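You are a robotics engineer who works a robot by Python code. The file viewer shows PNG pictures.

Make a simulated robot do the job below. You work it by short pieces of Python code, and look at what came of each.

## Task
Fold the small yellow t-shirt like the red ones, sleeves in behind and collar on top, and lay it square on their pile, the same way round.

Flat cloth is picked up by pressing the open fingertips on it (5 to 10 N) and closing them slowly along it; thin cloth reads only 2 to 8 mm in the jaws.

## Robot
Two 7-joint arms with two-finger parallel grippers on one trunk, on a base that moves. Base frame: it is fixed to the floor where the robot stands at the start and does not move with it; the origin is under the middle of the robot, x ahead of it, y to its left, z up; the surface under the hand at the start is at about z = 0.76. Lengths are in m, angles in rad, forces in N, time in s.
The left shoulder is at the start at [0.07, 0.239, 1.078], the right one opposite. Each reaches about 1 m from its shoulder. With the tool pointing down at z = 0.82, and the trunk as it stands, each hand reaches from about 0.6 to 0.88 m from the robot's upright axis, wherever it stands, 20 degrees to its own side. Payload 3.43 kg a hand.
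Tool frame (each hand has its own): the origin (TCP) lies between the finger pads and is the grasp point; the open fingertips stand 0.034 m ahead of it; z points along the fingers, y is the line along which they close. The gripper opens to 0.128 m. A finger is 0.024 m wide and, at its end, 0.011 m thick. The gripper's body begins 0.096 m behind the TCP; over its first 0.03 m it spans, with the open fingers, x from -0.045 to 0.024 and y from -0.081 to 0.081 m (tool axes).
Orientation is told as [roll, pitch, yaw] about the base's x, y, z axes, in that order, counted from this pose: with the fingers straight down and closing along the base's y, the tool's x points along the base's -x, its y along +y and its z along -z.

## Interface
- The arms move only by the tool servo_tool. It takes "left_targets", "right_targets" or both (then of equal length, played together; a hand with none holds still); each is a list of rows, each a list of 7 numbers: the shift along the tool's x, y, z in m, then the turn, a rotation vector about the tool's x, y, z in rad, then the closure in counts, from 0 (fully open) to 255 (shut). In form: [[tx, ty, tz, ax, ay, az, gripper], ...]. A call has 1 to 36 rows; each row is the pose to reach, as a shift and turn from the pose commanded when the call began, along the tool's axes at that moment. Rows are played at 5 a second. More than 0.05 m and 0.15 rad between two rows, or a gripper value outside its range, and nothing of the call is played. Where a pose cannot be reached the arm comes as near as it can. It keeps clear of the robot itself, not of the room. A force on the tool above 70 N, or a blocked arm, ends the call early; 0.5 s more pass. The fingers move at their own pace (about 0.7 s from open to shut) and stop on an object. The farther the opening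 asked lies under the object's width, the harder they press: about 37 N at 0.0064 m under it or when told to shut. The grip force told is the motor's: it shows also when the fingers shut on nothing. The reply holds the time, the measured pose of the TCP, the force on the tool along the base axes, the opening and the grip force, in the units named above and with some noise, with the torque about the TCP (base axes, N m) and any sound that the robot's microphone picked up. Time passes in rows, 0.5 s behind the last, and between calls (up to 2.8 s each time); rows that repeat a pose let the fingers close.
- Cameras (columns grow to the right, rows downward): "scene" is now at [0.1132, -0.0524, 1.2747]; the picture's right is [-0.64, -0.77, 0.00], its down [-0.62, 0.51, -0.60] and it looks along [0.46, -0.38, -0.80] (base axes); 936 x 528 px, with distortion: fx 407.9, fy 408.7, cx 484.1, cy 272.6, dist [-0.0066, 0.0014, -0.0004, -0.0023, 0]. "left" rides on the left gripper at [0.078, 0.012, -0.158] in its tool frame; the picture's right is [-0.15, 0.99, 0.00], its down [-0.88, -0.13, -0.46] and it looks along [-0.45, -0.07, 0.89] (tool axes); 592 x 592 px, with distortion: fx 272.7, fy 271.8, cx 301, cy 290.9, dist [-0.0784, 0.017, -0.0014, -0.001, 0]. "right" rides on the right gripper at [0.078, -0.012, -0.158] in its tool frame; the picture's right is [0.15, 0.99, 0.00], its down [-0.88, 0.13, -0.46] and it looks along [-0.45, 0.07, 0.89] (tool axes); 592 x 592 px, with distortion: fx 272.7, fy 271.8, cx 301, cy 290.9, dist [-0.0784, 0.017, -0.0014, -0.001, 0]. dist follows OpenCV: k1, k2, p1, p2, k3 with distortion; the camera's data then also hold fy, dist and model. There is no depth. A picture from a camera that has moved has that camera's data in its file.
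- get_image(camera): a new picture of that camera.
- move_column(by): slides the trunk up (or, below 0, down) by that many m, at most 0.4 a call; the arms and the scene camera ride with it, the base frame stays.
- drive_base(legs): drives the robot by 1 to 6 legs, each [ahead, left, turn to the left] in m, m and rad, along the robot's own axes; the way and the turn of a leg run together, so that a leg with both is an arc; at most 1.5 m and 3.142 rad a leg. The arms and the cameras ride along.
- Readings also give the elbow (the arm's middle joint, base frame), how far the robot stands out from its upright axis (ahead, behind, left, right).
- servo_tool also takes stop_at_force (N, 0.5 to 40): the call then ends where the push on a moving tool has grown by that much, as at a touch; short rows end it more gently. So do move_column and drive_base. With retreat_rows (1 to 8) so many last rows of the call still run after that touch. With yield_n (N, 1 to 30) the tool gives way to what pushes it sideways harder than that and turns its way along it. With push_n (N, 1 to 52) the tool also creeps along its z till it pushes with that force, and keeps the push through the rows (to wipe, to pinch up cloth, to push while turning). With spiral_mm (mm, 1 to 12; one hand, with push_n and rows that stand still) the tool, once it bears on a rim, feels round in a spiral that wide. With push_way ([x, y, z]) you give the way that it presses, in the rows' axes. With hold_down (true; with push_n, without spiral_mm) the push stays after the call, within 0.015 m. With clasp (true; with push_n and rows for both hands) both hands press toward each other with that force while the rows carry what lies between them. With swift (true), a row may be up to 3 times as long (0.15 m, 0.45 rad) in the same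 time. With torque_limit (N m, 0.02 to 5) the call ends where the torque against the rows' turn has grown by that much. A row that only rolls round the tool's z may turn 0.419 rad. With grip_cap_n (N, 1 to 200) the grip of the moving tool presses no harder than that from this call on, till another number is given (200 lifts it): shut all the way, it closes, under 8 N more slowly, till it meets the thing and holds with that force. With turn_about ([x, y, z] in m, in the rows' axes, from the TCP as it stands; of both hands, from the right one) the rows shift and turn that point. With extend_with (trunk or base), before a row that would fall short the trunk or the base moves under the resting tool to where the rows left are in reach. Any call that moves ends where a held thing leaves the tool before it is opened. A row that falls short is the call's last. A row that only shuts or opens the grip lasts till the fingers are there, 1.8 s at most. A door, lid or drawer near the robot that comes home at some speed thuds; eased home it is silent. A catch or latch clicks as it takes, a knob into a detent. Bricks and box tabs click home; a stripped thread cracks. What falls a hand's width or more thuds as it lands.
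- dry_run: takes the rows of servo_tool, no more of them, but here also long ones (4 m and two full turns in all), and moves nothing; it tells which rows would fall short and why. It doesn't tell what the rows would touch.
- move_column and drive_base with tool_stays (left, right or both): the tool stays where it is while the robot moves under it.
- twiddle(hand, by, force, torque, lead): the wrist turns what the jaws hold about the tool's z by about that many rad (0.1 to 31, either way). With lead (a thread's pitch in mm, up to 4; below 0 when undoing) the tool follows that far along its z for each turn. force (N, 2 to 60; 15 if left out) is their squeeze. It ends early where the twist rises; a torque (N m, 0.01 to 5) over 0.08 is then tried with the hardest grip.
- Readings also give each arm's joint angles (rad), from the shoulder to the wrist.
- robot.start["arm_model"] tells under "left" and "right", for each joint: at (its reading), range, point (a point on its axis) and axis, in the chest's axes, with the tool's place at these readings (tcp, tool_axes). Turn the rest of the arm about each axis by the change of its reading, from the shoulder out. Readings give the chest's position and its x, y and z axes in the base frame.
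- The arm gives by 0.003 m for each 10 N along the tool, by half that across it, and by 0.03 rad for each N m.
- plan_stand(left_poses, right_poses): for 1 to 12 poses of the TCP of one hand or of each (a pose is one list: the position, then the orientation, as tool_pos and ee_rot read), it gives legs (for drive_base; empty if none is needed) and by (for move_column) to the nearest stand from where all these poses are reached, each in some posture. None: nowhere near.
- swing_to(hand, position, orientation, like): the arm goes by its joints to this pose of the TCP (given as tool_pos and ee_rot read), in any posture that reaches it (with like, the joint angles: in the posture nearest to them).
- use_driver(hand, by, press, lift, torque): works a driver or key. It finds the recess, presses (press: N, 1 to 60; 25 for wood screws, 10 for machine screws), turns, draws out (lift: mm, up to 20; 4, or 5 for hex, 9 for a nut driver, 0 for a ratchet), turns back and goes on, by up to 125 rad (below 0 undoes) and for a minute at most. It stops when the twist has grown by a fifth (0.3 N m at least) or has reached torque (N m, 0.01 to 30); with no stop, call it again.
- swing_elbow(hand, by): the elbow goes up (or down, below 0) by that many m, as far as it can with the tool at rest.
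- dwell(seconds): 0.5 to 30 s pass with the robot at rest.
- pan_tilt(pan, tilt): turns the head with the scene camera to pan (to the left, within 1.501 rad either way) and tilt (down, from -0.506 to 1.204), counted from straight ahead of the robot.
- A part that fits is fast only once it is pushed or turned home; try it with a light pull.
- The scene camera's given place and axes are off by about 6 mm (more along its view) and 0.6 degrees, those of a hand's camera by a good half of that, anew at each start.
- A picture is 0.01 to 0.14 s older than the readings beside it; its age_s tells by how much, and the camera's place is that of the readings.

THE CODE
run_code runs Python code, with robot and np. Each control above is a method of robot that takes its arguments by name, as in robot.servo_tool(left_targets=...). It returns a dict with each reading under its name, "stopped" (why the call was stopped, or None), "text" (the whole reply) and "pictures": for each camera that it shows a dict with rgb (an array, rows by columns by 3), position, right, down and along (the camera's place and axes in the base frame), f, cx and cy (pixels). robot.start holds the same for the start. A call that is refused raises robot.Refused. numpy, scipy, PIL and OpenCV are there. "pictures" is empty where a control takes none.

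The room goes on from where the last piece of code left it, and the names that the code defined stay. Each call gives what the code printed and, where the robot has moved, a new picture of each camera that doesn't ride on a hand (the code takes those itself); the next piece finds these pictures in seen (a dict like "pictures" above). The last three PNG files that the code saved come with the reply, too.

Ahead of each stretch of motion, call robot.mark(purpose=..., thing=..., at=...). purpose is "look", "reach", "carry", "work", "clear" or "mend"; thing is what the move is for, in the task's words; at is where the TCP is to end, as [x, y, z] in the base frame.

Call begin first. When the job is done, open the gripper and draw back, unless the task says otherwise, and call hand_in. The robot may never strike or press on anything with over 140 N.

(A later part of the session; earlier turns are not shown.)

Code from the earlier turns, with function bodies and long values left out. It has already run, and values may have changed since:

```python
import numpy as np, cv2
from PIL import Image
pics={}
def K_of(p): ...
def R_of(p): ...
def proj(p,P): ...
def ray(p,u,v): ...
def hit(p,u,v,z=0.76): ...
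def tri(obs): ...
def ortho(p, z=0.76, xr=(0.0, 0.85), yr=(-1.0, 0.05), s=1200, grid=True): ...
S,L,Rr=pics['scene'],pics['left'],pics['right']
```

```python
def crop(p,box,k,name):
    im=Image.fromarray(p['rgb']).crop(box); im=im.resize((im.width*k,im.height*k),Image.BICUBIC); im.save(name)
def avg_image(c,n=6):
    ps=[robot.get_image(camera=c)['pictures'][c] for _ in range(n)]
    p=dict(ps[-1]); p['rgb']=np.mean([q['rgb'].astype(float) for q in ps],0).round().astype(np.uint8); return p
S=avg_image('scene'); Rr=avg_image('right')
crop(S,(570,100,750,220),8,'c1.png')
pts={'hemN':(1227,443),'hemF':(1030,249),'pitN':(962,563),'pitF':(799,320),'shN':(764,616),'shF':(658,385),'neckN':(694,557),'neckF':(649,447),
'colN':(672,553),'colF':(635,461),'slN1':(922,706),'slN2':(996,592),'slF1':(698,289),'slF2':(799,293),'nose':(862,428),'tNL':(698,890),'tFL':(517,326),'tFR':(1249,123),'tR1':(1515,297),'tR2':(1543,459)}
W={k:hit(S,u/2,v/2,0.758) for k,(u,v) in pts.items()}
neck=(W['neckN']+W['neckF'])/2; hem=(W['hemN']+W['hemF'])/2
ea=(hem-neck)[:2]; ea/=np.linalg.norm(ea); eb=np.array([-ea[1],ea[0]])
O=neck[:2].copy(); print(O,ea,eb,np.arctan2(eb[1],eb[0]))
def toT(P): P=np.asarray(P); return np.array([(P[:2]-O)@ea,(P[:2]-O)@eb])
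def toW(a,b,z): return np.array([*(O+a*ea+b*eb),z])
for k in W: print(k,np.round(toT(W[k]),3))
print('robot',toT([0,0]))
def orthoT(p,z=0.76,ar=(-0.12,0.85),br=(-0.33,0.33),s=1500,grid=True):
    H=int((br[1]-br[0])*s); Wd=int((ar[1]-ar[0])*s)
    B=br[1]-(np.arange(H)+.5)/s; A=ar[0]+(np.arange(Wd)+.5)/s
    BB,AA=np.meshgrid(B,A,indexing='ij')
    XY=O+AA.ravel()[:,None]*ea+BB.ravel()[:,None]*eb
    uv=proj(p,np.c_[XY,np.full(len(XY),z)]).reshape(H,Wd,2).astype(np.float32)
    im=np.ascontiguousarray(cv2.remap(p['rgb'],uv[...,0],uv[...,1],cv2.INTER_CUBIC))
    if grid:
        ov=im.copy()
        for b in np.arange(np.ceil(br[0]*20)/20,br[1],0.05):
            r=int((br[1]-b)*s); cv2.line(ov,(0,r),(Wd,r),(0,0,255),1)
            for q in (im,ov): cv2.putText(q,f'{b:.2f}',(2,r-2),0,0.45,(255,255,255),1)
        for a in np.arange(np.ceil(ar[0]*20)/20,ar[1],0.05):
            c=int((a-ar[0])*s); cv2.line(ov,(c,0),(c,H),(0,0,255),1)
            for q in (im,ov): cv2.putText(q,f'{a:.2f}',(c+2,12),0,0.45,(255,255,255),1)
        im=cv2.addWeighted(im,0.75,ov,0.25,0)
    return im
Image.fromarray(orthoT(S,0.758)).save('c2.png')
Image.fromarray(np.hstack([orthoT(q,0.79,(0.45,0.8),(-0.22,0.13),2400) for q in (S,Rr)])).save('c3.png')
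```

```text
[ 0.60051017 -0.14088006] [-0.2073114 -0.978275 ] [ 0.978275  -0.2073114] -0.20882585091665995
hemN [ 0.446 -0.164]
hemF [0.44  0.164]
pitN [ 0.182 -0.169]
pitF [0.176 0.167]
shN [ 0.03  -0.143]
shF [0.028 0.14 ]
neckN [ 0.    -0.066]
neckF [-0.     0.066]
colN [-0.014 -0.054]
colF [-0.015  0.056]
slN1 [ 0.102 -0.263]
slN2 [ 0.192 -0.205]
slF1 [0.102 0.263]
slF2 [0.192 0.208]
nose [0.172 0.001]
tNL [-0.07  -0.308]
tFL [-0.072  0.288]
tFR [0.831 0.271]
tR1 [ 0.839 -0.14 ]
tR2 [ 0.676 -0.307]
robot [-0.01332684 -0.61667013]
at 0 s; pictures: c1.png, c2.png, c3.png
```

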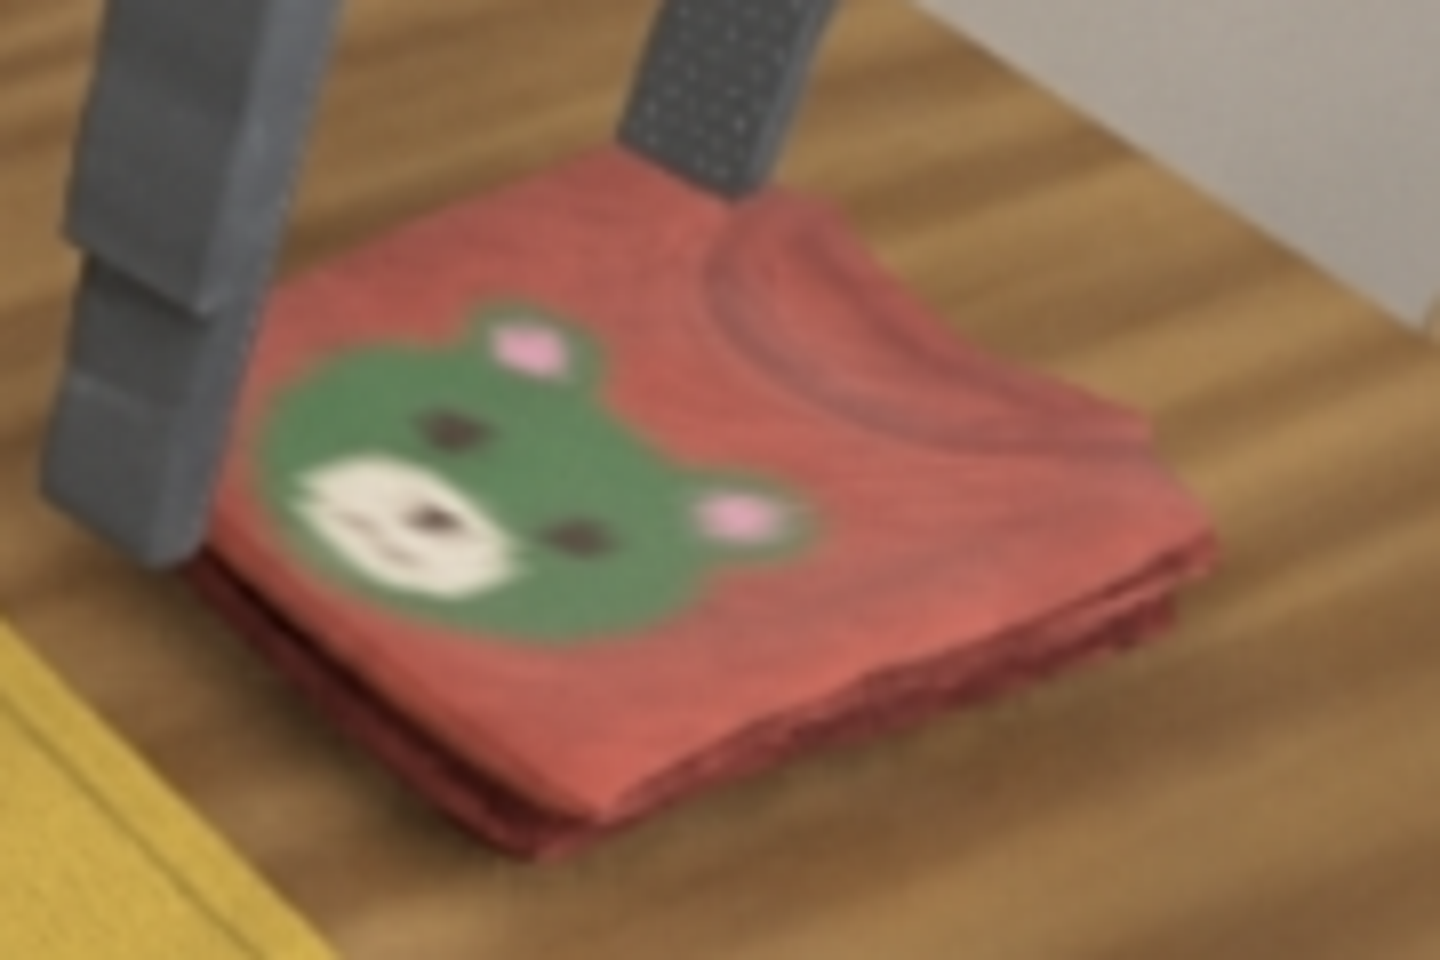

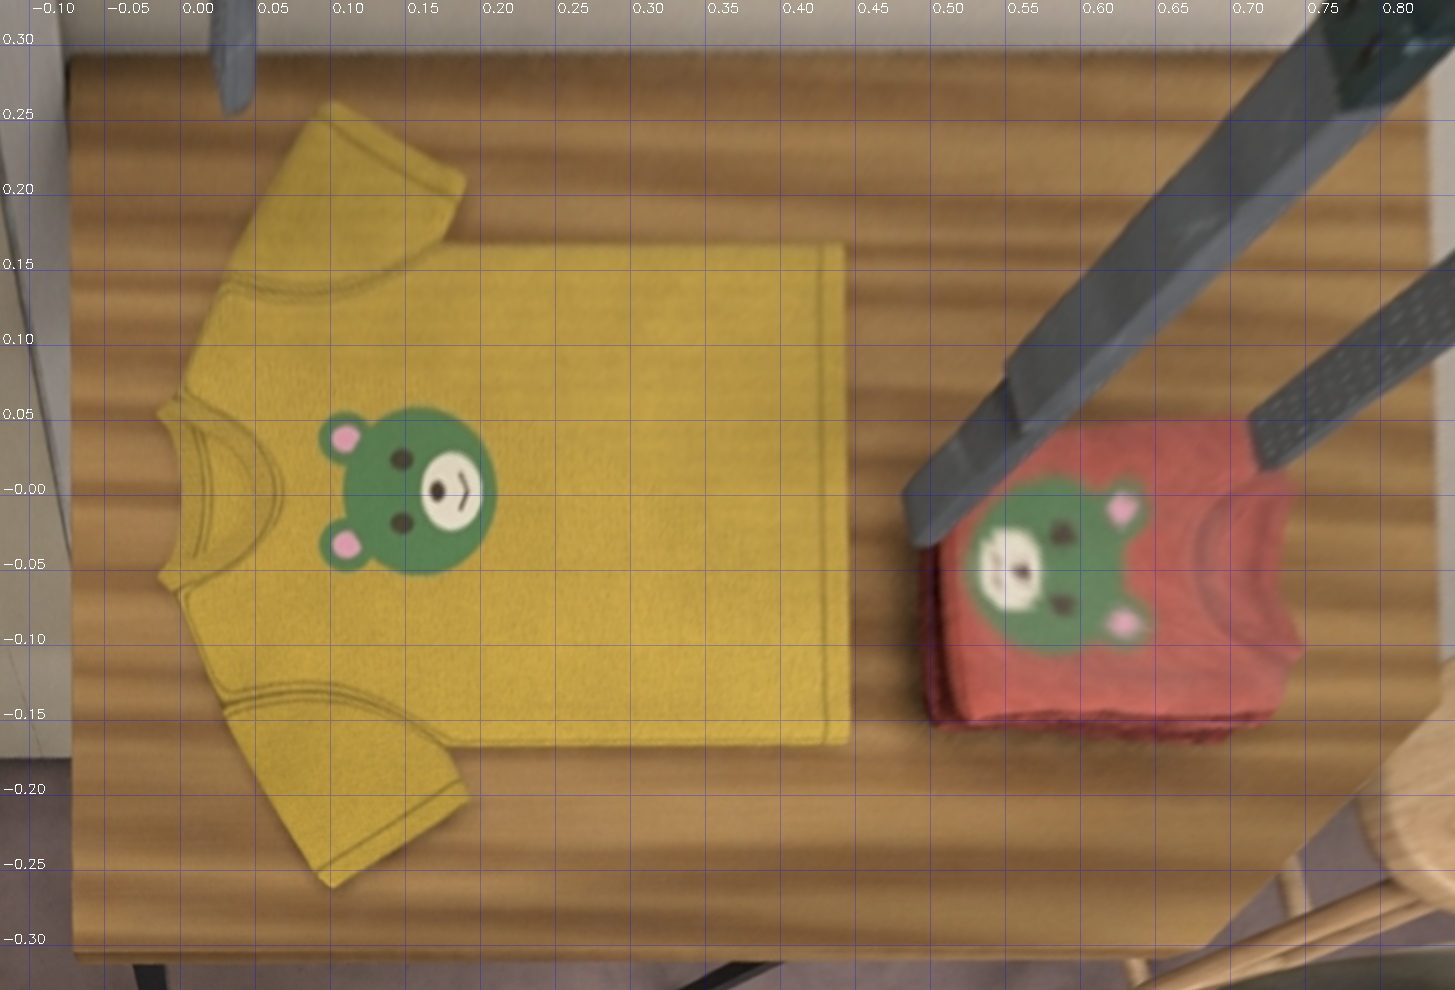

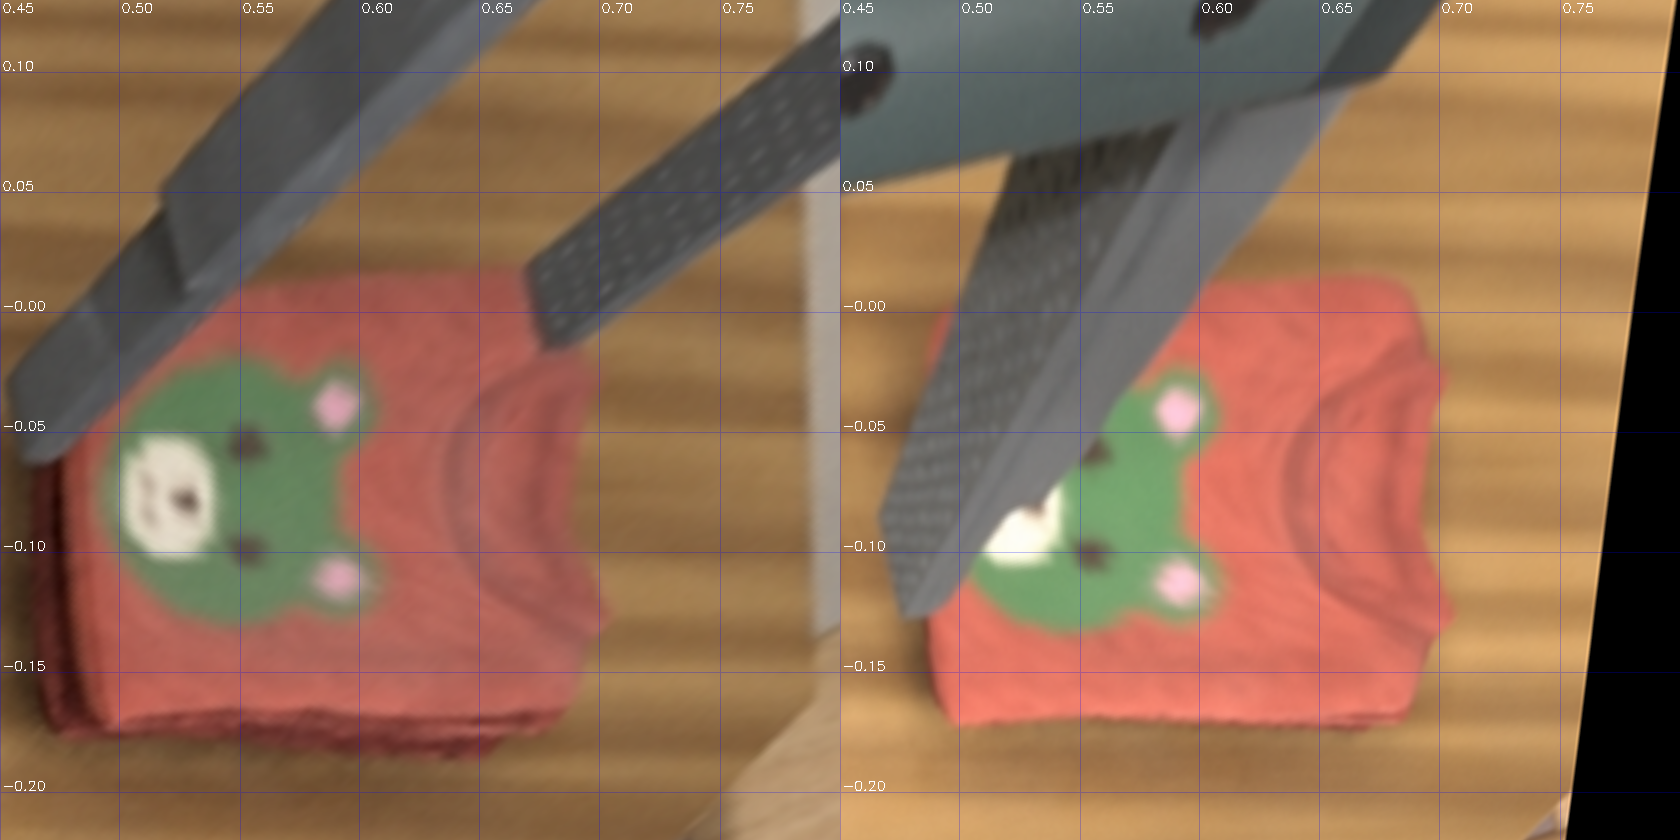

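```python
from scipy.spatial.transform import Rotation as Rot
from scipy.optimize import least_squares
AM=robot.start['arm_model']
R0=np.diag([-1.,1,-1])
def fk(h,q,pts=False):
    m=AM[h]; R=np.eye(3); t=np.zeros(3); P=[]
    for i in range(7):
        ax=np.array(m['axis'][i]); p=np.array(m['point'][i])
        P.append(R@p+t)
        Ri=Rot.from_rotvec(ax/np.linalg.norm(ax)*(q[i]-m['at'][i])).as_matrix()
        t=t+R@(p-Ri@p); R=R@Ri
    pos=R@np.array(m['tcp'])+t; Rt=R@np.array(m['tool_axes']).T
    return (pos,Rt,np.array(P)) if pts else (pos,Rt)
def ik(h,pos,R,q0,w=0.02):
    rg=np.array(AM[h]['range']); q0=np.clip(q0,rg[:,0]+0.051,rg[:,1]-0.051)
    def f(q,w,qr):
        p,Rt=fk(h,q); return np.r_[(p-pos)*3,Rot.from_matrix(Rt@R.T).as_rotvec(),w*(q-qr)]
    s=least_squares(f,q0,bounds=(rg[:,0]+0.05,rg[:,1]-0.05),args=(w,q0))
    e=f(s.x,w,q0); return s.x,np.linalg.norm(e[:3])/3,np.linalg.norm(e[3:6])
psi=np.arctan2(eb[1],eb[0])
EA=np.r_[ea,0]; EB=np.r_[eb,0]; EZ=np.array([0,0,1.])
def RT(yaw,lean_a=0,lean_b=0):
    # yaw relative to the table; lean_*: fingertips point towards +a / +b by that angle
    R=Rot.from_euler('z',psi+yaw).as_matrix()@R0
    Rl=Rot.from_rotvec(np.cross(-EZ,EA)*lean_a+np.cross(-EZ,EB)*lean_b).as_matrix()
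    return Rl@R
def rpy(R): return Rot.from_matrix(R@R0.T).as_euler('xyz')
def check(stand,seq,verbose=True):
    a0,b0,hd,zc=stand
    C=toW(a0,b0,zc); Rc=Rot.from_euler('z',psi+hd).as_matrix()
    for h in seq:
        q=np.array(AM[h]['at'])
        for (name,a,b,z,yaw,la,lb) in seq[h]:
            R=RT(yaw,la,lb); P=toW(a,b,z)-R[:,2]*0.034
            q,e,er=ik(h,Rc.T@(P-C),Rc.T@R,q)
            pts=fk(h,q,True)[2]; el=Rc@pts[3]+C; wr=Rc@pts[5]+C
            print(h,name.ljust(8),np.round(q,2),'err %.3f %.2f'%(e,er),'elb',np.round(toT(el),2),round(el[2],2),'wr',np.round(toT(wr),2),round(wr[2],2))
hp=np.pi/2
seq={'left':[('mid',0.03,0,0.95,0.8,0,0),('pinch',0.03,0.095,0.76,hp,0,0),('top',0.03,0.2,1.16,hp,0,0.3),('lay',0.03,-0.17,0.765,hp,0,0.5),('slv',0.13,0.17,0.76,hp,0,0),('slv2',0.13,-0.14,0.77,hp,0,0),
 ('sh',0.03,0.0,0.76,np.pi,0,0),('half',0.43,0.0,0.78,np.pi,0,0),('fold',0.24,0,0.76,np.pi,0,0),('ab',0.7,0,1.02,np.pi,0,0),('pile',0.49,0,0.8,np.pi,0,0)],
'right':[('mid',0.42,0,0.95,-0.8,0,0),('pinch',0.42,0.095,0.76,-hp,0,0),('top',0.42,0.2,1.16,-hp,0,0.3),('lay',0.42,-0.17,0.765,-hp,0,0.5),('hem',0.42,0.08,0.76,-hp,0,0),('hem2',0.42,-0.05,0.77,-hp,0,0),
 ('sh',0.03,-0.16,0.76,0,0,0),('half',0.43,-0.16,0.78,0,0,0),('fold',0.24,-0.16,0.76,0,0,0),('ab',0.7,-0.16,1.02,0,0,0),('pile',0.49,-0.16,0.8,0,0,0)]}
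check((0.28,-0.64,0,1.20),seq)
```

```text
left mid      [ 1.67  0.71 -1.68  1.64 -1.5   1.53 -1.42] err 0.000 0.00 elb [-0.22 -0.23] 1.23 wr [0.03 0.  ] 1.22
left pinch    [ 1.39  0.48 -1.73  1.09 -1.6   1.29 -0.95] err 0.000 0.00 elb [-0.13 -0.19] 1.13 wr [0.03 0.09] 1.03
left top      [ 1.89  0.38 -1.61  0.84 -1.54  1.56 -1.11] err 0.000 0.00 elb [-0.09 -0.18] 1.33 wr [0.03 0.12] 1.42
left lay      [ 1.05  0.98 -1.71  2.43 -2.69  1.43  0.01] err 0.000 0.00 elb [-0.3  -0.34] 1.06 wr [ 0.03 -0.3 ] 1.0
left slv      [ 1.28  0.04 -1.2   0.4  -2.02  1.43 -1.24] err 0.003 0.01 elb [ 0.05 -0.16] 1.09 wr [0.13 0.17] 1.03
left slv2     [ 0.94  0.6  -1.21  2.01 -2.04  1.76 -0.3 ] err 0.000 0.00 elb [-0.18 -0.27] 0.99 wr [ 0.13 -0.14] 1.04
left sh       [ 0.9   0.57 -0.92  1.54 -2.14  1.77  0.73] err 0.000 0.00 elb [-0.17 -0.27] 0.98 wr [ 0.03 -0.  ] 1.03
left half     [ 1.08 -0.22 -1.08  0.96 -2.31  1.73  1.  ] err 0.000 0.00 elb [ 0.16 -0.2 ] 1.02 wr [ 0.43 -0.  ] 1.05
left fold     [ 0.96  0.19 -1.02  1.39 -2.25  1.81  0.95] err 0.000 0.00 elb [-0.02 -0.21] 0.97 wr [0.24 0.  ] 1.03
left ab       [ 1.71 -0.35 -1.57  0.95 -1.46  1.36  1.3 ] err 0.122 0.25 elb [ 0.22 -0.19] 1.26 wr [ 0.53 -0.07] 1.28
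left pile     [ 1.42 -0.35 -1.77  0.71 -1.55  1.37  1.07] err 0.000 0.00 elb [ 0.22 -0.19] 1.14 wr [ 0.49 -0.  ] 1.07
right mid      [-1.1   2.52  0.98  1.83 -1.27  1.09 -1.31] err 0.062 0.12 elb [ 0.75 -0.24] 1.35 wr [ 0.49 -0.05] 1.24
right pinch    [-1.1   2.52  0.63  1.81 -1.32  0.64 -0.64] err 0.185 0.25 elb [ 0.75 -0.24] 1.34 wr [ 0.56 -0.05] 1.14
right top      [-1.1   2.52  1.31  1.48 -1.44  1.22 -0.75] err 0.104 0.21 elb [ 0.74 -0.24] 1.36 wr [0.52 0.01] 1.39
right lay      [-1.1   2.52  0.47  2.46 -2.59  0.83  0.61] err 0.110 0.17 elb [ 0.76 -0.24] 1.34 wr [ 0.53 -0.27] 1.09
right hem      [-1.1   2.52  0.63  1.83 -1.34  0.64 -0.61] err 0.178 0.24 elb [ 0.75 -0.24] 1.34 wr [ 0.56 -0.06] 1.13
right hem2     [-1.1   2.52  0.63  2.03 -1.49  0.67 -0.37] err 0.122 0.16 elb [ 0.75 -0.24] 1.34 wr [ 0.53 -0.11] 1.12
right sh       [-1.1   2.52  0.92  2.33 -1.61  0.61 -1.51] err 0.369 0.45 elb [ 0.75 -0.24] 1.35 wr [ 0.45 -0.21] 1.18
right half     [-1.1   2.52  0.6   2.23 -1.69  0.7  -1.67] err 0.085 0.12 elb [ 0.75 -0.24] 1.34 wr [ 0.52 -0.18] 1.11
right fold     [-1.1   2.52  0.77  2.3  -1.66  0.67 -1.57] err 0.216 0.28 elb [ 0.75 -0.24] 1.34 wr [ 0.48 -0.2 ] 1.15
right ab       [-0.7   1.99  0.72  2.05 -1.29  1.4  -2.41] err 0.000 0.00 elb [ 0.9  -0.43] 1.34 wr [ 0.7  -0.16] 1.29
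right pile     [-1.1   2.52  0.56  2.2  -1.66  0.72 -1.73] err 0.039 0.05 elb [ 0.75 -0.24] 1.34 wr [ 0.53 -0.17] 1.1
at 0 s; pictures: none, as the robot has not moved
```

```python
for n,(u,v) in {'legNL':(860,992),'legNR':(1255,660),'corner':(1722,245),'wallfoot':(135,935)}.items(): print(n,np.round(toT(hit(S,u/2,v/2,0)),2))
# mirror check
ql=np.array([1.39,0.48,-1.73,1.09,-1.6,1.29,-0.95])
print(fk('left',ql)[0],np.round(fk('left',ql)[1],2))
for sg in ([1,1,1,1,1,1,1],[1,1,1,1,1,1,-1],[1,1,1,1,-1,1,1],[1,1,1,1,-1,-1,1]):
    p,R=fk('right',ql*np.array(sg)); print(sg,np.round(p,3),np.round(R,2).tolist())
QS={'left':np.array([1.39,0.48,-1.73,1.3,-1.6,1.29,-0.95]),'right':np.array([1.39,0.48,-1.73,1.3,-1.6,1.29,-0.95])}
def segd(p1,p2,q1,q2):
    t=np.linspace(0,1,15)[:,None]; A=p1+(p2-p1)*t; B=q1+(q2-q1)*t
    return np.min(np.linalg.norm(A[:,None]-B[None],axis=2))
def check(stand,seq):
    a0,b0,hd,zc=stand; print('stand',stand)
    C=toW(a0,b0,zc); Rc=Rot.from_euler('z',psi+hd).as_matrix()
    q={h:QS[h].copy() for h in QS}
    for i in range(len(seq['left'])):
        s='';ch={}
        for h in ('left','right'):
            name,a,b,z,yaw,la,lb=seq[h][i]
            R=RT(yaw,la,lb); P=toW(a,b,z)-R[:,2]*0.034
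            q0=q[h].copy(); q0[:6]=0.5*q0[:6]+0.5*QS[h][:6]
            q[h],e,er=ik(h,Rc.T@(P-C),Rc.T@R,q0)
            pos,_,pts=fk(h,q[h],True); ch[h]=[pts[3],pts[5],pos]
            s+=f' {h[0]} {np.round(q[h],2)} e{e:.3f}'
        d=min(segd(ch['left'][j],ch['left'][j+1],ch['right'][k],ch['right'][k+1]) for j in (0,1) for k in (0,1))
        print(name.ljust(6),s,'d%.2f'%d)
seq={'left':[('pinch',0.03,0.095,0.76,hp,0,0),('top',0.03,0.17,1.13,hp,0,0.2),('lay',0.03,-0.18,0.765,hp,0,0.6),('slv',0.13,0.12,0.76,hp,0,0),('slv2',0.13,-0.14,0.77,hp,0,0.6),
 ('sh',0.03,-0.03,0.76,np.pi,0,0),('half',0.43,-0.03,0.78,np.pi,-0.5,0),('fold',0.24,-0.03,0.76,np.pi,0,0),('ab',0.7,0,1.02,np.pi,0,0),('pile',0.49,0,0.8,np.pi,0.5,0)],
'right':[('pinch',0.42,0.095,0.76,-hp,0,0),('top',0.42,0.17,1.13,-hp,0,0.2),('lay',0.42,-0.18,0.765,-hp,0,0.6),('hem',0.42,0.05,0.76,-hp,0,0),('hem2',0.42,-0.08,0.77,-hp,0,0.6),
 ('sh',0.03,-0.19,0.76,0,0,0),('half',0.43,-0.19,0.78,0,-0.5,0),('fold',0.24,-0.19,0.76,0,0,0),('ab',0.7,-0.16,1.02,0,0,0),('pile',0.49,-0.16,0.8,0,0.5,0)]}
np.set_printoptions(linewidth=200,suppress=True)
check((0.23,-0.66,0,1.22),seq)
check((0.10,-0.64,-0.3,1.22),seq)
```

```text
legNL [-0.03 -0.27]
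legNR [ 0.79 -0.12]
corner [2.74 0.28]
wallfoot [-0.92  0.28]
[ 0.73360072  0.24762935 -0.40694816] [[-0.01 -1.   -0.01]
 [-1.    0.01 -0.  ]
 [ 0.    0.01 -1.  ]]
[1, 1, 1, 1, 1, 1, 1] [ 0.734 -0.245 -0.406] [[-0.01, 1.0, -0.01], [1.0, 0.01, -0.0], [-0.0, -0.01, -1.0]]
[1, 1, 1, 1, 1, 1, -1] [ 0.733 -0.245 -0.406] [[0.95, -0.32, -0.01], [-0.32, -0.95, -0.0], [-0.0, 0.01, -1.0]]
[1, 1, 1, 1, -1, 1, 1] [ 0.845 -0.18   0.029] [[0.86, 0.21, 0.47], [-0.37, 0.89, 0.27], [-0.36, -0.4, 0.84]]
[1, 1, 1, 1, -1, -1, 1] [ 0.726 -0.234 -0.406] [[-0.01, -1.0, -0.04], [-1.0, 0.01, 0.04], [-0.04, 0.04, -1.0]]
stand (0.23, -0.66, 0, 1.22)
pinch   l [ 1.36  0.34 -1.73  0.92 -1.6   1.27 -0.97] e0.000 r [ 1.36  0.33 -1.72  0.92 -1.6   1.27 -0.96] e0.000 d0.39
top     l [ 1.83  0.29 -1.62  0.79 -1.51  1.59 -1.07] e0.000 r [ 1.82  0.28 -1.62  0.79 -1.51  1.59 -1.06] e0.000 d0.39
lay     l [ 1.27  0.75 -2.06  2.38 -2.81  1.46  0.33] e0.005 r [ 1.29  0.72 -2.1   2.38 -2.81  1.47  0.37] e0.005 d0.38
hem     l [ 1.3   0.08 -1.54  0.61 -1.74  1.36 -1.02] e0.001 r [ 1.32  0.45 -1.65  1.19 -1.72  1.32 -0.8 ] e0.000 d0.30
hem2    l [ 0.93  0.55 -1.58  2.23 -2.81  1.67  0.04] e0.000 r [ 1.03  0.77 -1.6   2.15 -2.72  1.38 -0.06] e0.000 d0.29
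sh      l [ 1.11  0.58 -1.35  1.55 -1.95  1.52  0.93] e0.000 r [ 1.26 -0.17 -1.74  1.43 -1.86  1.42 -1.5 ] e0.000 d0.12
half    l [ 1.23 -0.35 -1.57  0.84 -2.08  1.77  1.18] e0.072 r [ 1.17  1.05 -1.67  2.04 -1.64  0.86 -2.23] e0.000 d0.14
fold    l [ 1.26  0.18 -1.61  1.33 -1.84  1.42  1.18] e0.000 r [ 1.29  0.32 -1.78  1.91 -1.92  1.39 -1.49] e0.000 d0.14
ab      l [ 1.67 -0.35 -1.57  0.95 -1.51  1.28  1.31] e0.159 r [ 1.68  1.3  -1.51  1.92 -1.48  1.71 -2.51] e0.000 d0.18
pile    l [ 1.27 -0.16 -1.58  0.86 -1.53  0.99  0.94] e0.000 r [ 1.37  0.58 -1.84  1.97 -1.94  1.79 -1.68] e0.000 d0.13
stand (0.1, -0.64, -0.3, 1.22)
pinch   l [ 1.36  0.64 -1.75  1.33 -1.67  1.25 -0.55] e0.000 r [ 1.33 -0.05 -1.68  0.33 -1.55  1.31 -1.48] e0.002 d0.39
top     l [ 1.86  0.62 -1.63  1.25 -1.54  1.64 -0.65] e0.000 r [ 1.8  -0.11 -1.6   0.19 -1.48  1.56 -1.56] e0.012 d0.39
lay     l [ 1.15  0.61 -2.07  2.46 -2.81  1.83  0.71] e0.005 r [ 0.83  0.85 -1.43  2.25 -2.75  1.27 -0.41] e0.000 d0.39
hem     l [ 1.29  0.4  -1.57  1.06 -1.75  1.36 -0.59] e0.000 r [ 1.25  0.18 -1.44  0.85 -1.86  1.42 -1.2 ] e0.001 d0.30
hem2    l [ 1.01  0.47 -1.72  2.26 -2.74  1.89  0.46] e0.000 r [ 0.94  0.71 -1.39  1.99 -2.61  1.2  -0.52] e0.000 d0.29
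sh      l [ 1.1   0.77 -1.43  1.8  -1.94  1.47  1.33] e0.000 r [ 1.25 -0.18 -1.77  1.59 -1.89  1.44 -1.62] e0.000 d0.15
half    l [ 1.27 -0.35 -1.58  0.59 -1.98  1.74  1.25] e0.065 r [ 1.14  0.87 -1.51  1.76 -1.44  1.1  -2.69] e0.000 d0.15
fold    l [ 1.27  0.3  -1.61  1.44 -1.84  1.41  1.47] e0.000 r [ 1.24  0.3  -1.71  1.89 -1.94  1.45 -1.81] e0.000 d0.16
ab      l [ 1.65 -0.35 -1.57  0.68 -1.53  1.31  1.33] e0.149 r [ 1.66  0.98 -1.52  1.51 -1.53  1.69 -2.9 ] e0.000 d0.18
pile    l [ 1.29 -0.03 -1.59  0.93 -1.62  0.92  1.21] e0.000 r [ 1.37  0.51 -1.81  1.84 -2.07  1.75 -2.04] e0.000 d0.15
at 0 s; pictures: none, as the robot has not moved
```

```python
def brief(r):
    for k in ('stopped','clock','robot x, y, heading','chest position'): print(k,r.get(k))
    for h in ('left','right'):
        P=np.array(r[h+'_tool_pos']); R=Rot.from_euler('xyz',r[h+'_ee_rot']).as_matrix()@R0
        tip=P+0.034*R[:,2]
        print(h,'tip ab',np.round(toT(tip),4),'z %.4f'%tip[2],'rot',r[h+'_ee_rot'],'F',r[h+'_wrist_force'],'w',r[h+'_grip_width'],'gf',r[h+'_grasp_force'],'q',r[h+'_joint angles'])
    t=[l for l in r['text'].split('\n') if not any(l.startswith(x) for x in ('left_','right_','clock','trunk travel','robot x','stands out','chest','head pan'))]
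    if t: print('TEXT',t)
robot.mark(purpose='reach',thing='yellow t-shirt',at=toW(0.036,0.095,0.794).tolist())
r=robot.move_column(by=0.18)
tgt=toW(0.22,-0.65,0)[:2]; x,y,hd=r['robot x, y, heading']; dth=psi-hd
d=Rot.from_euler('z',-(hd+dth/2)).apply([tgt[0]-x,tgt[1]-y,0])[:2]/np.sinc(dth/2/np.pi)
r=robot.drive_base(legs=[[float(d[0]),float(d[1]),float(dth)]])
r=robot.pan_tilt(pan=-0.08,tilt=0.95); brief(r); last=r
S1=avg_image('scene'); Image.fromarray(orthoT(S1,0.758)).save('c2.png')
```

```text
stopped None
clock 7.1
robot x, y, heading [-0.0806, -0.2223, -0.206]
chest position [-0.0783, -0.2237, 1.2567]
left tip ab [ 0.3044 -0.1349] z 1.1769 rot [0.002, 0.002, -0.206] F [0.1, -0.3, -0.5] w 0.128 gf 0.1 q [1.901, 0.096, -1.468, 1.613, -1.236, 1.686, -1.588]
right tip ab [ 0.6807 -0.3143] z 1.1460 rot [0.004, 0.002, -0.206] F [0.2, 0.0, 0.0] w 0.128 gf 0.1 q [0.38, 1.902, -0.073, 2.309, -1.127, 1.593, -2.475]
at 7 s; pictures: scene, c2.png
```

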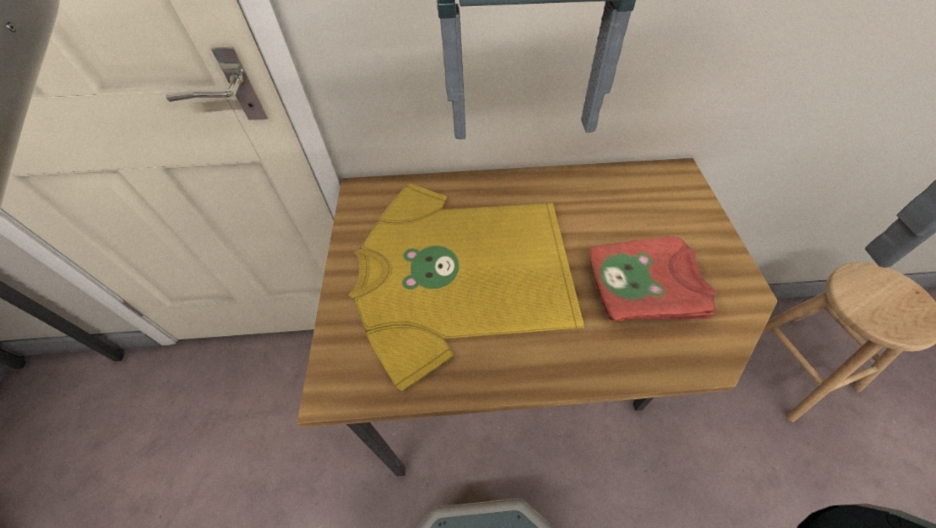

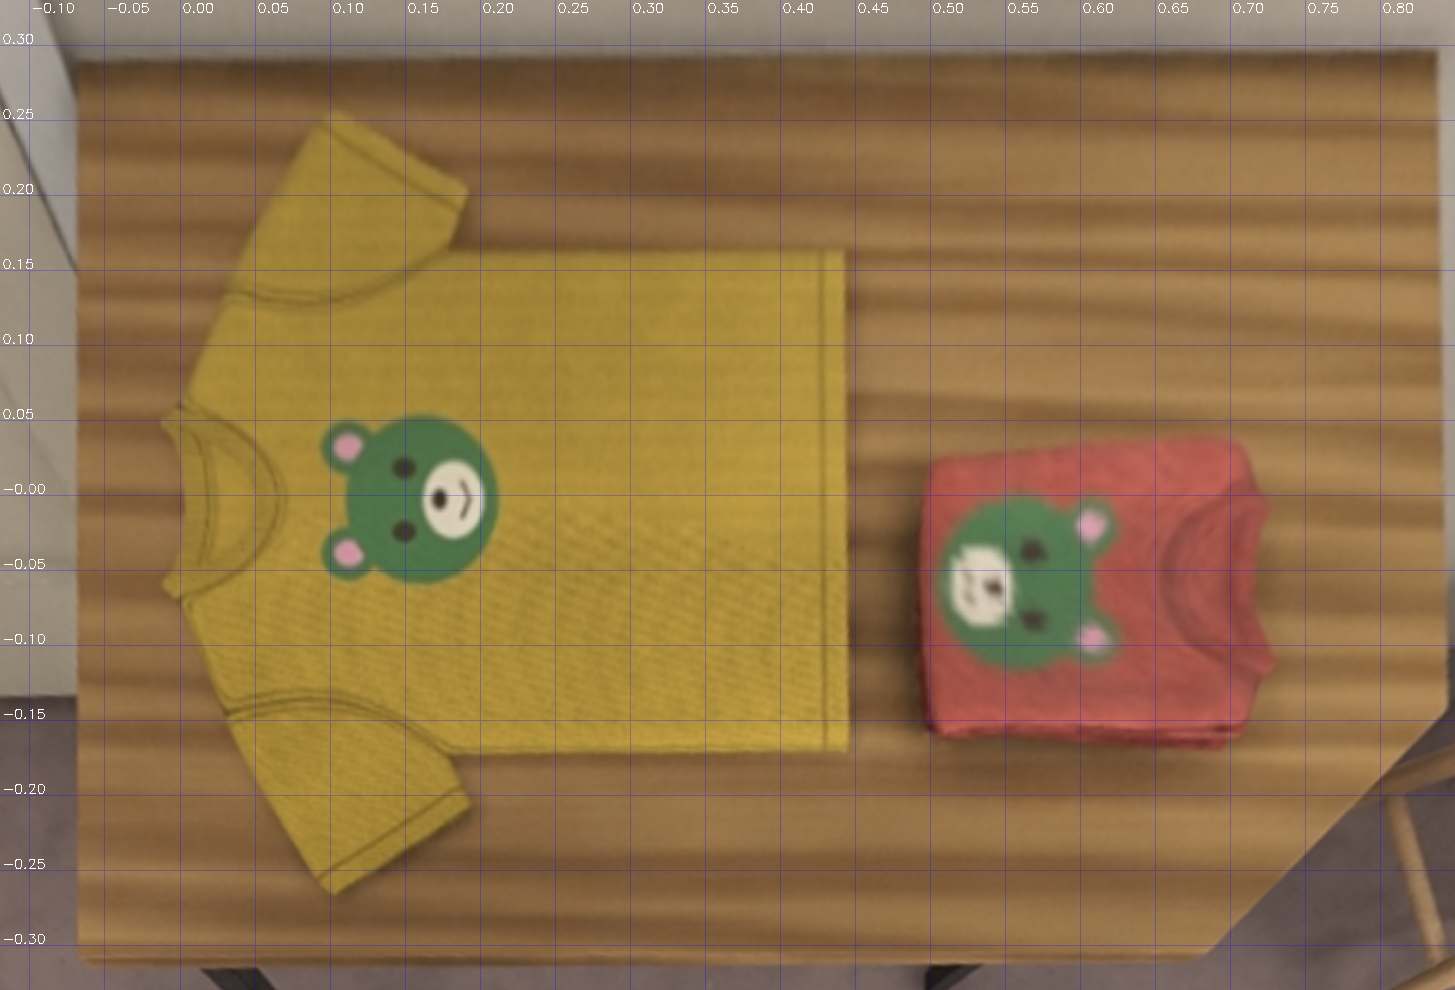

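```python
from scipy.spatial.transform import Slerp
from scipy.interpolate import PchipInterpolator, CubicSpline
ZT=0.757
def pose(r,h):
    return np.array(r[h+'_tool_pos']),Rot.from_euler('xyz',r[h+'_ee_rot']).as_matrix()@R0
def cnt(w): return float(np.clip(255*(1-w/0.128),0,255))
def state(r,h,yaw_hint=0):
    # [a,b,z of the fingertips, yaw, lean_a, lean_b]
    P,R=pose(r,h); tip=P+0.034*R[:,2]; z=R[:,2]
    ang=np.arccos(np.clip(-z[2],-1,1)); n=np.hypot(z@EA,z@EB)+1e-12
    la,lb=ang*(z@EA)/n,ang*(z@EB)/n
    Rl=Rot.from_rotvec(np.cross(-EZ,EA)*la+np.cross(-EZ,EB)*lb).as_matrix()
    yaw=Rot.from_matrix(Rl.T@R@R0.T).as_rotvec()[2]-psi
    yaw=(yaw-yaw_hint+np.pi)%(2*np.pi)-np.pi+yaw_hint
    return np.r_[toT(tip),tip[2],yaw,la,lb]
def s2pose(s):
    R=RT(*s[3:6]); return toW(*s[:3])-0.034*R[:,2],R
def rows(base,states):
    P0,Rb=base; out=[]
    for s in states:
        P,R=s2pose(s)
        out.append([*map(float,Rb.T@(P-P0)),*map(float,Rot.from_matrix(Rb.T@R).as_rotvec()),cnt(s[6])])
    return out
def maxstep(rw):
    A=np.array([[0]*7]+rw); d=np.linalg.norm(np.diff(A[:,:3],axis=0),axis=1).max()
    Rs=Rot.from_rotvec(A[:,3:6]); return round(d,4),round((Rs[:-1].inv()*Rs[1:]).magnitude().max(),3),round(np.linalg.norm(np.diff(A[:,3:6],axis=0),axis=1).max(),3)
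def ease(n,k=0.5):
    t=np.arange(1,n+1)/n; return (1-k)*t+k*(0.5-0.5*np.cos(np.pi*t))
def path(keys,n,ts=None,k=0.5):
    keys=np.array(keys,float)
    if ts is None: ts=np.linspace(0,1,len(keys))
    if len(keys)==2: return keys[0]+(keys[1]-keys[0])*ease(n,k)[:,None]
    return PchipInterpolator(ts,keys)(ease(n,k))
def plan(st):
    kw={}
    for h in st:
        kw[h+'_targets']=rows(pose(last,h),st[h]); 
    return kw
def dry(st):
    kw=plan(st); print({k:maxstep(v) for k,v in kw.items()}); r=robot.dry_run(**kw); print(r['text']); return r
def go(st,**o):
    global last
    r=robot.servo_tool(**plan(st),**o); last=r; brief(r); return r
WO=0.05
sl=np.r_[state(last,'left'),0.128]; sr=np.r_[state(last,'right'),0.128]; print(sl,sr)
gl=[0.04,0.09,0.85,hp,0,0,WO]; gr=[0.425,0.092,0.85,-hp,0,0,WO]
r=dry({'left':path([sl,gl],16),'right':path([sr,gr],16)})
print({k:v for k,v in r.items() if k not in('text','pictures')})
```

```text
[ 0.30441595 -0.13488429  1.17690014  0.00282385 -0.00199434 -0.00200564  0.128     ] [ 0.68071042 -0.31425712  1.14600034  0.00282185 -0.00399434 -0.00201128  0.128     ]
{'left_targets': (np.float64(0.0382), np.float64(0.125), np.float64(0.125)), 'right_targets': (np.float64(0.0451), np.float64(0.126), np.float64(0.126))}
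right hand would fall short: row 12, 13, 14, 15, 16 (row 12: joint 1, 2 at its end (1 is at the shoulder); short by 0.034 m and 0.087 rad; another posture of the arm reaches the last pose; with extend_with the robot looks for a place from which the rows are in reach)
{'stopped': None, 'right hand would fall short': 'row 12, 13, 14, 15, 16 (row 12: joint 1, 2 at its end (1 is at the shoulder); short by 0.034 m and 0.087 rad; another posture of the arm reaches the last pose; with extend_with the robot looks for a place from which the rows are in reach)'}
at 7 s; pictures: scene
```

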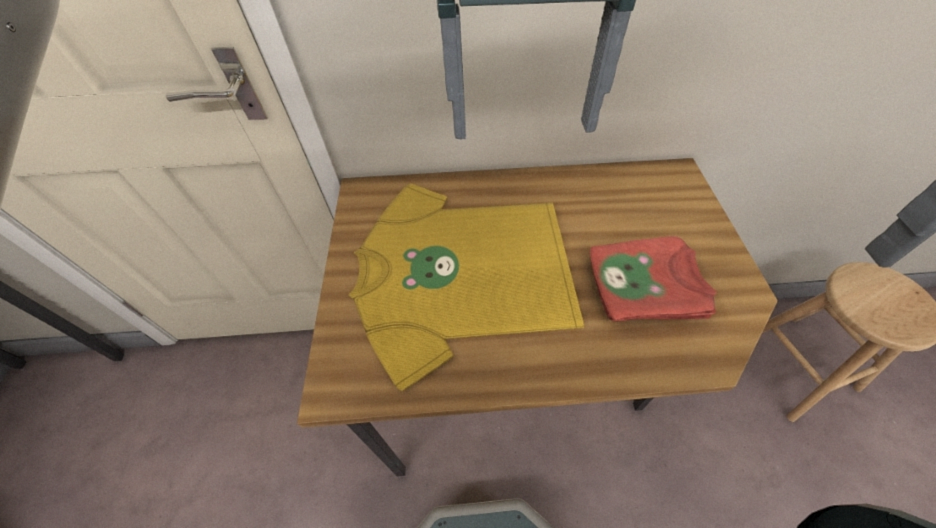

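```python
def chest(r): return np.array(r['chest position']),np.array(r['chest axes']).T
C,Rc=chest(last)
gr=[0.425,0.07,0.88,-hp,0,0,WO]
P,R=s2pose(gr)
qg,e,er=ik('right',Rc.T@(P-C),Rc.T@R,np.array([1.35,0.5,-1.6,1.2,-1.7,1.4,-0.9])); print(np.round(qg,2),e,er)
q0=np.array(last['right_joint angles'])
for t in np.linspace(0,1,11):
    p,Rt,pts=fk('right',q0+(qg-q0)*t,True); p=Rc@p+C; el=Rc@pts[3]+C
    print(round(t,1),np.round(toT(p),3),round(p[2],3),np.round(Rc@Rt[:,2],2),'elbow',np.round(toT(el),2),round(el[2],2))
r=dry({'left':path([sl,gl],16)})
```

```text
[ 1.41  0.5  -1.58  1.26 -1.68  1.45 -0.8 ] 2.8401344756183912e-05 5.938674266802198e-05
0.0 [ 0.679 -0.317] 1.182 [ 0.  0. -1.] elbow [ 0.86 -0.6 ] 1.4
0.1 [ 0.691 -0.281] 1.15 [ 0.06  0.12 -0.99] elbow [ 0.88 -0.58] 1.34
0.2 [ 0.693 -0.243] 1.112 [ 0.1   0.23 -0.97] elbow [ 0.89 -0.56] 1.28
0.3 [ 0.683 -0.201] 1.071 [ 0.11  0.31 -0.94] elbow [ 0.88 -0.52] 1.23
0.4 [ 0.66  -0.159] 1.029 [ 0.11  0.37 -0.92] elbow [ 0.87 -0.48] 1.19
0.5 [ 0.626 -0.116] 0.991 [ 0.08  0.4  -0.91] elbow [ 0.85 -0.43] 1.16
0.6 [ 0.584 -0.076] 0.958 [ 0.04  0.4  -0.92] elbow [ 0.82 -0.37] 1.15
0.7 [ 0.539 -0.038] 0.932 [ 0.    0.35 -0.94] elbow [ 0.78 -0.32] 1.14
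0.8 [ 0.495 -0.002] 0.915 [-0.02  0.27 -0.96] elbow [ 0.74 -0.27] 1.15
0.9 [0.456 0.033] 0.908 [-0.03  0.15 -0.99] elbow [ 0.69 -0.23] 1.17
1.0 [0.425 0.07 ] 0.914 [-0.  0. -1.] elbow [ 0.63 -0.19] 1.19
{'left_targets': (np.float64(0.0382), np.float64(0.125), np.float64(0.125))}
every row is in reach
at 7 s; pictures: scene
```

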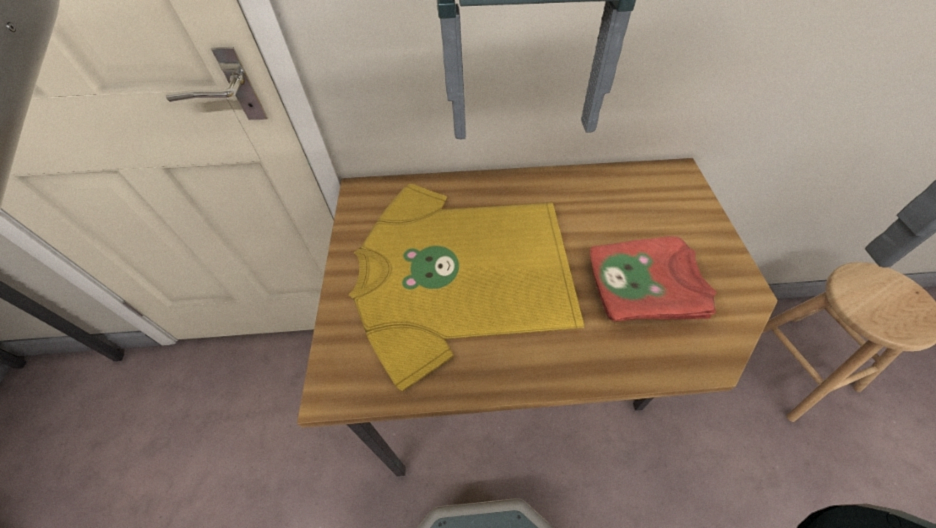

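```python
gl=[0.04,0.085,0.85,hp,0,0,WO]
robot.mark(purpose='reach',thing='yellow t-shirt, far shoulder',at=s2pose(gl)[0].tolist())
go({'left':path([sl,gl],16)})
robot.mark(purpose='reach',thing='yellow t-shirt, hem',at=P.tolist())
last=robot.swing_to(hand='right',position=P.tolist(),orientation=rpy(R).tolist(),like=qg.tolist()); brief(last)
L1=avg_image('left',3); R1=avg_image('right',3)
Image.fromarray(np.hstack([L1['rgb'],R1['rgb']])).save('c1.png')
Image.fromarray(np.hstack([orthoT(L1,0.758,(-0.08,0.27),(-0.1,0.3),2200),orthoT(R1,0.758,(0.2,0.55),(-0.1,0.3),2200)])).save('c2.png')
```

```text
stopped None
clock 11.8
robot x, y, heading [-0.0806, -0.2223, -0.206]
chest position [-0.0776, -0.2227, 1.2566]
left tip ab [0.0382 0.0845] z 0.8509 rot [-0.002, -0.004, 1.365] F [0.2, -0.6, -0.3] w 0.05 gf 0.0 q [1.464, 0.408, -1.763, 1.161, -1.573, 1.316, -0.81]
right tip ab [ 0.6804 -0.3141] z 1.1461 rot [0.002, 0.002, -0.206] F [-0.1, 0.1, 0.4] w 0.128 gf 0.1 q [0.387, 1.901, -0.08, 2.309, -1.127, 1.595, -2.477]
TEXT ["left joints allow a turn about the tool's z of: [2.094, -3.84]"]
stopped None
clock 17.0
robot x, y, heading [-0.0806, -0.2223, -0.206]
chest position [-0.0751, -0.2218, 1.2569]
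left tip ab [0.0381 0.084 ] z 0.8505 rot [0.0, -0.002, 1.365] F [0.1, -0.5, -0.5] w 0.05 gf 0.1 q [1.466, 0.414, -1.763, 1.175, -1.576, 1.316, -0.799]
right tip ab [0.4249 0.0702] z 0.8796 rot [0.0, 0.002, -1.78] F [0.0, -0.3, 0.2] w 0.128 gf 0.0 q [1.405, 0.511, -1.56, 1.288, -1.693, 1.459, -0.785]
at 17 s; pictures: scene, c1.png, c2.png
```

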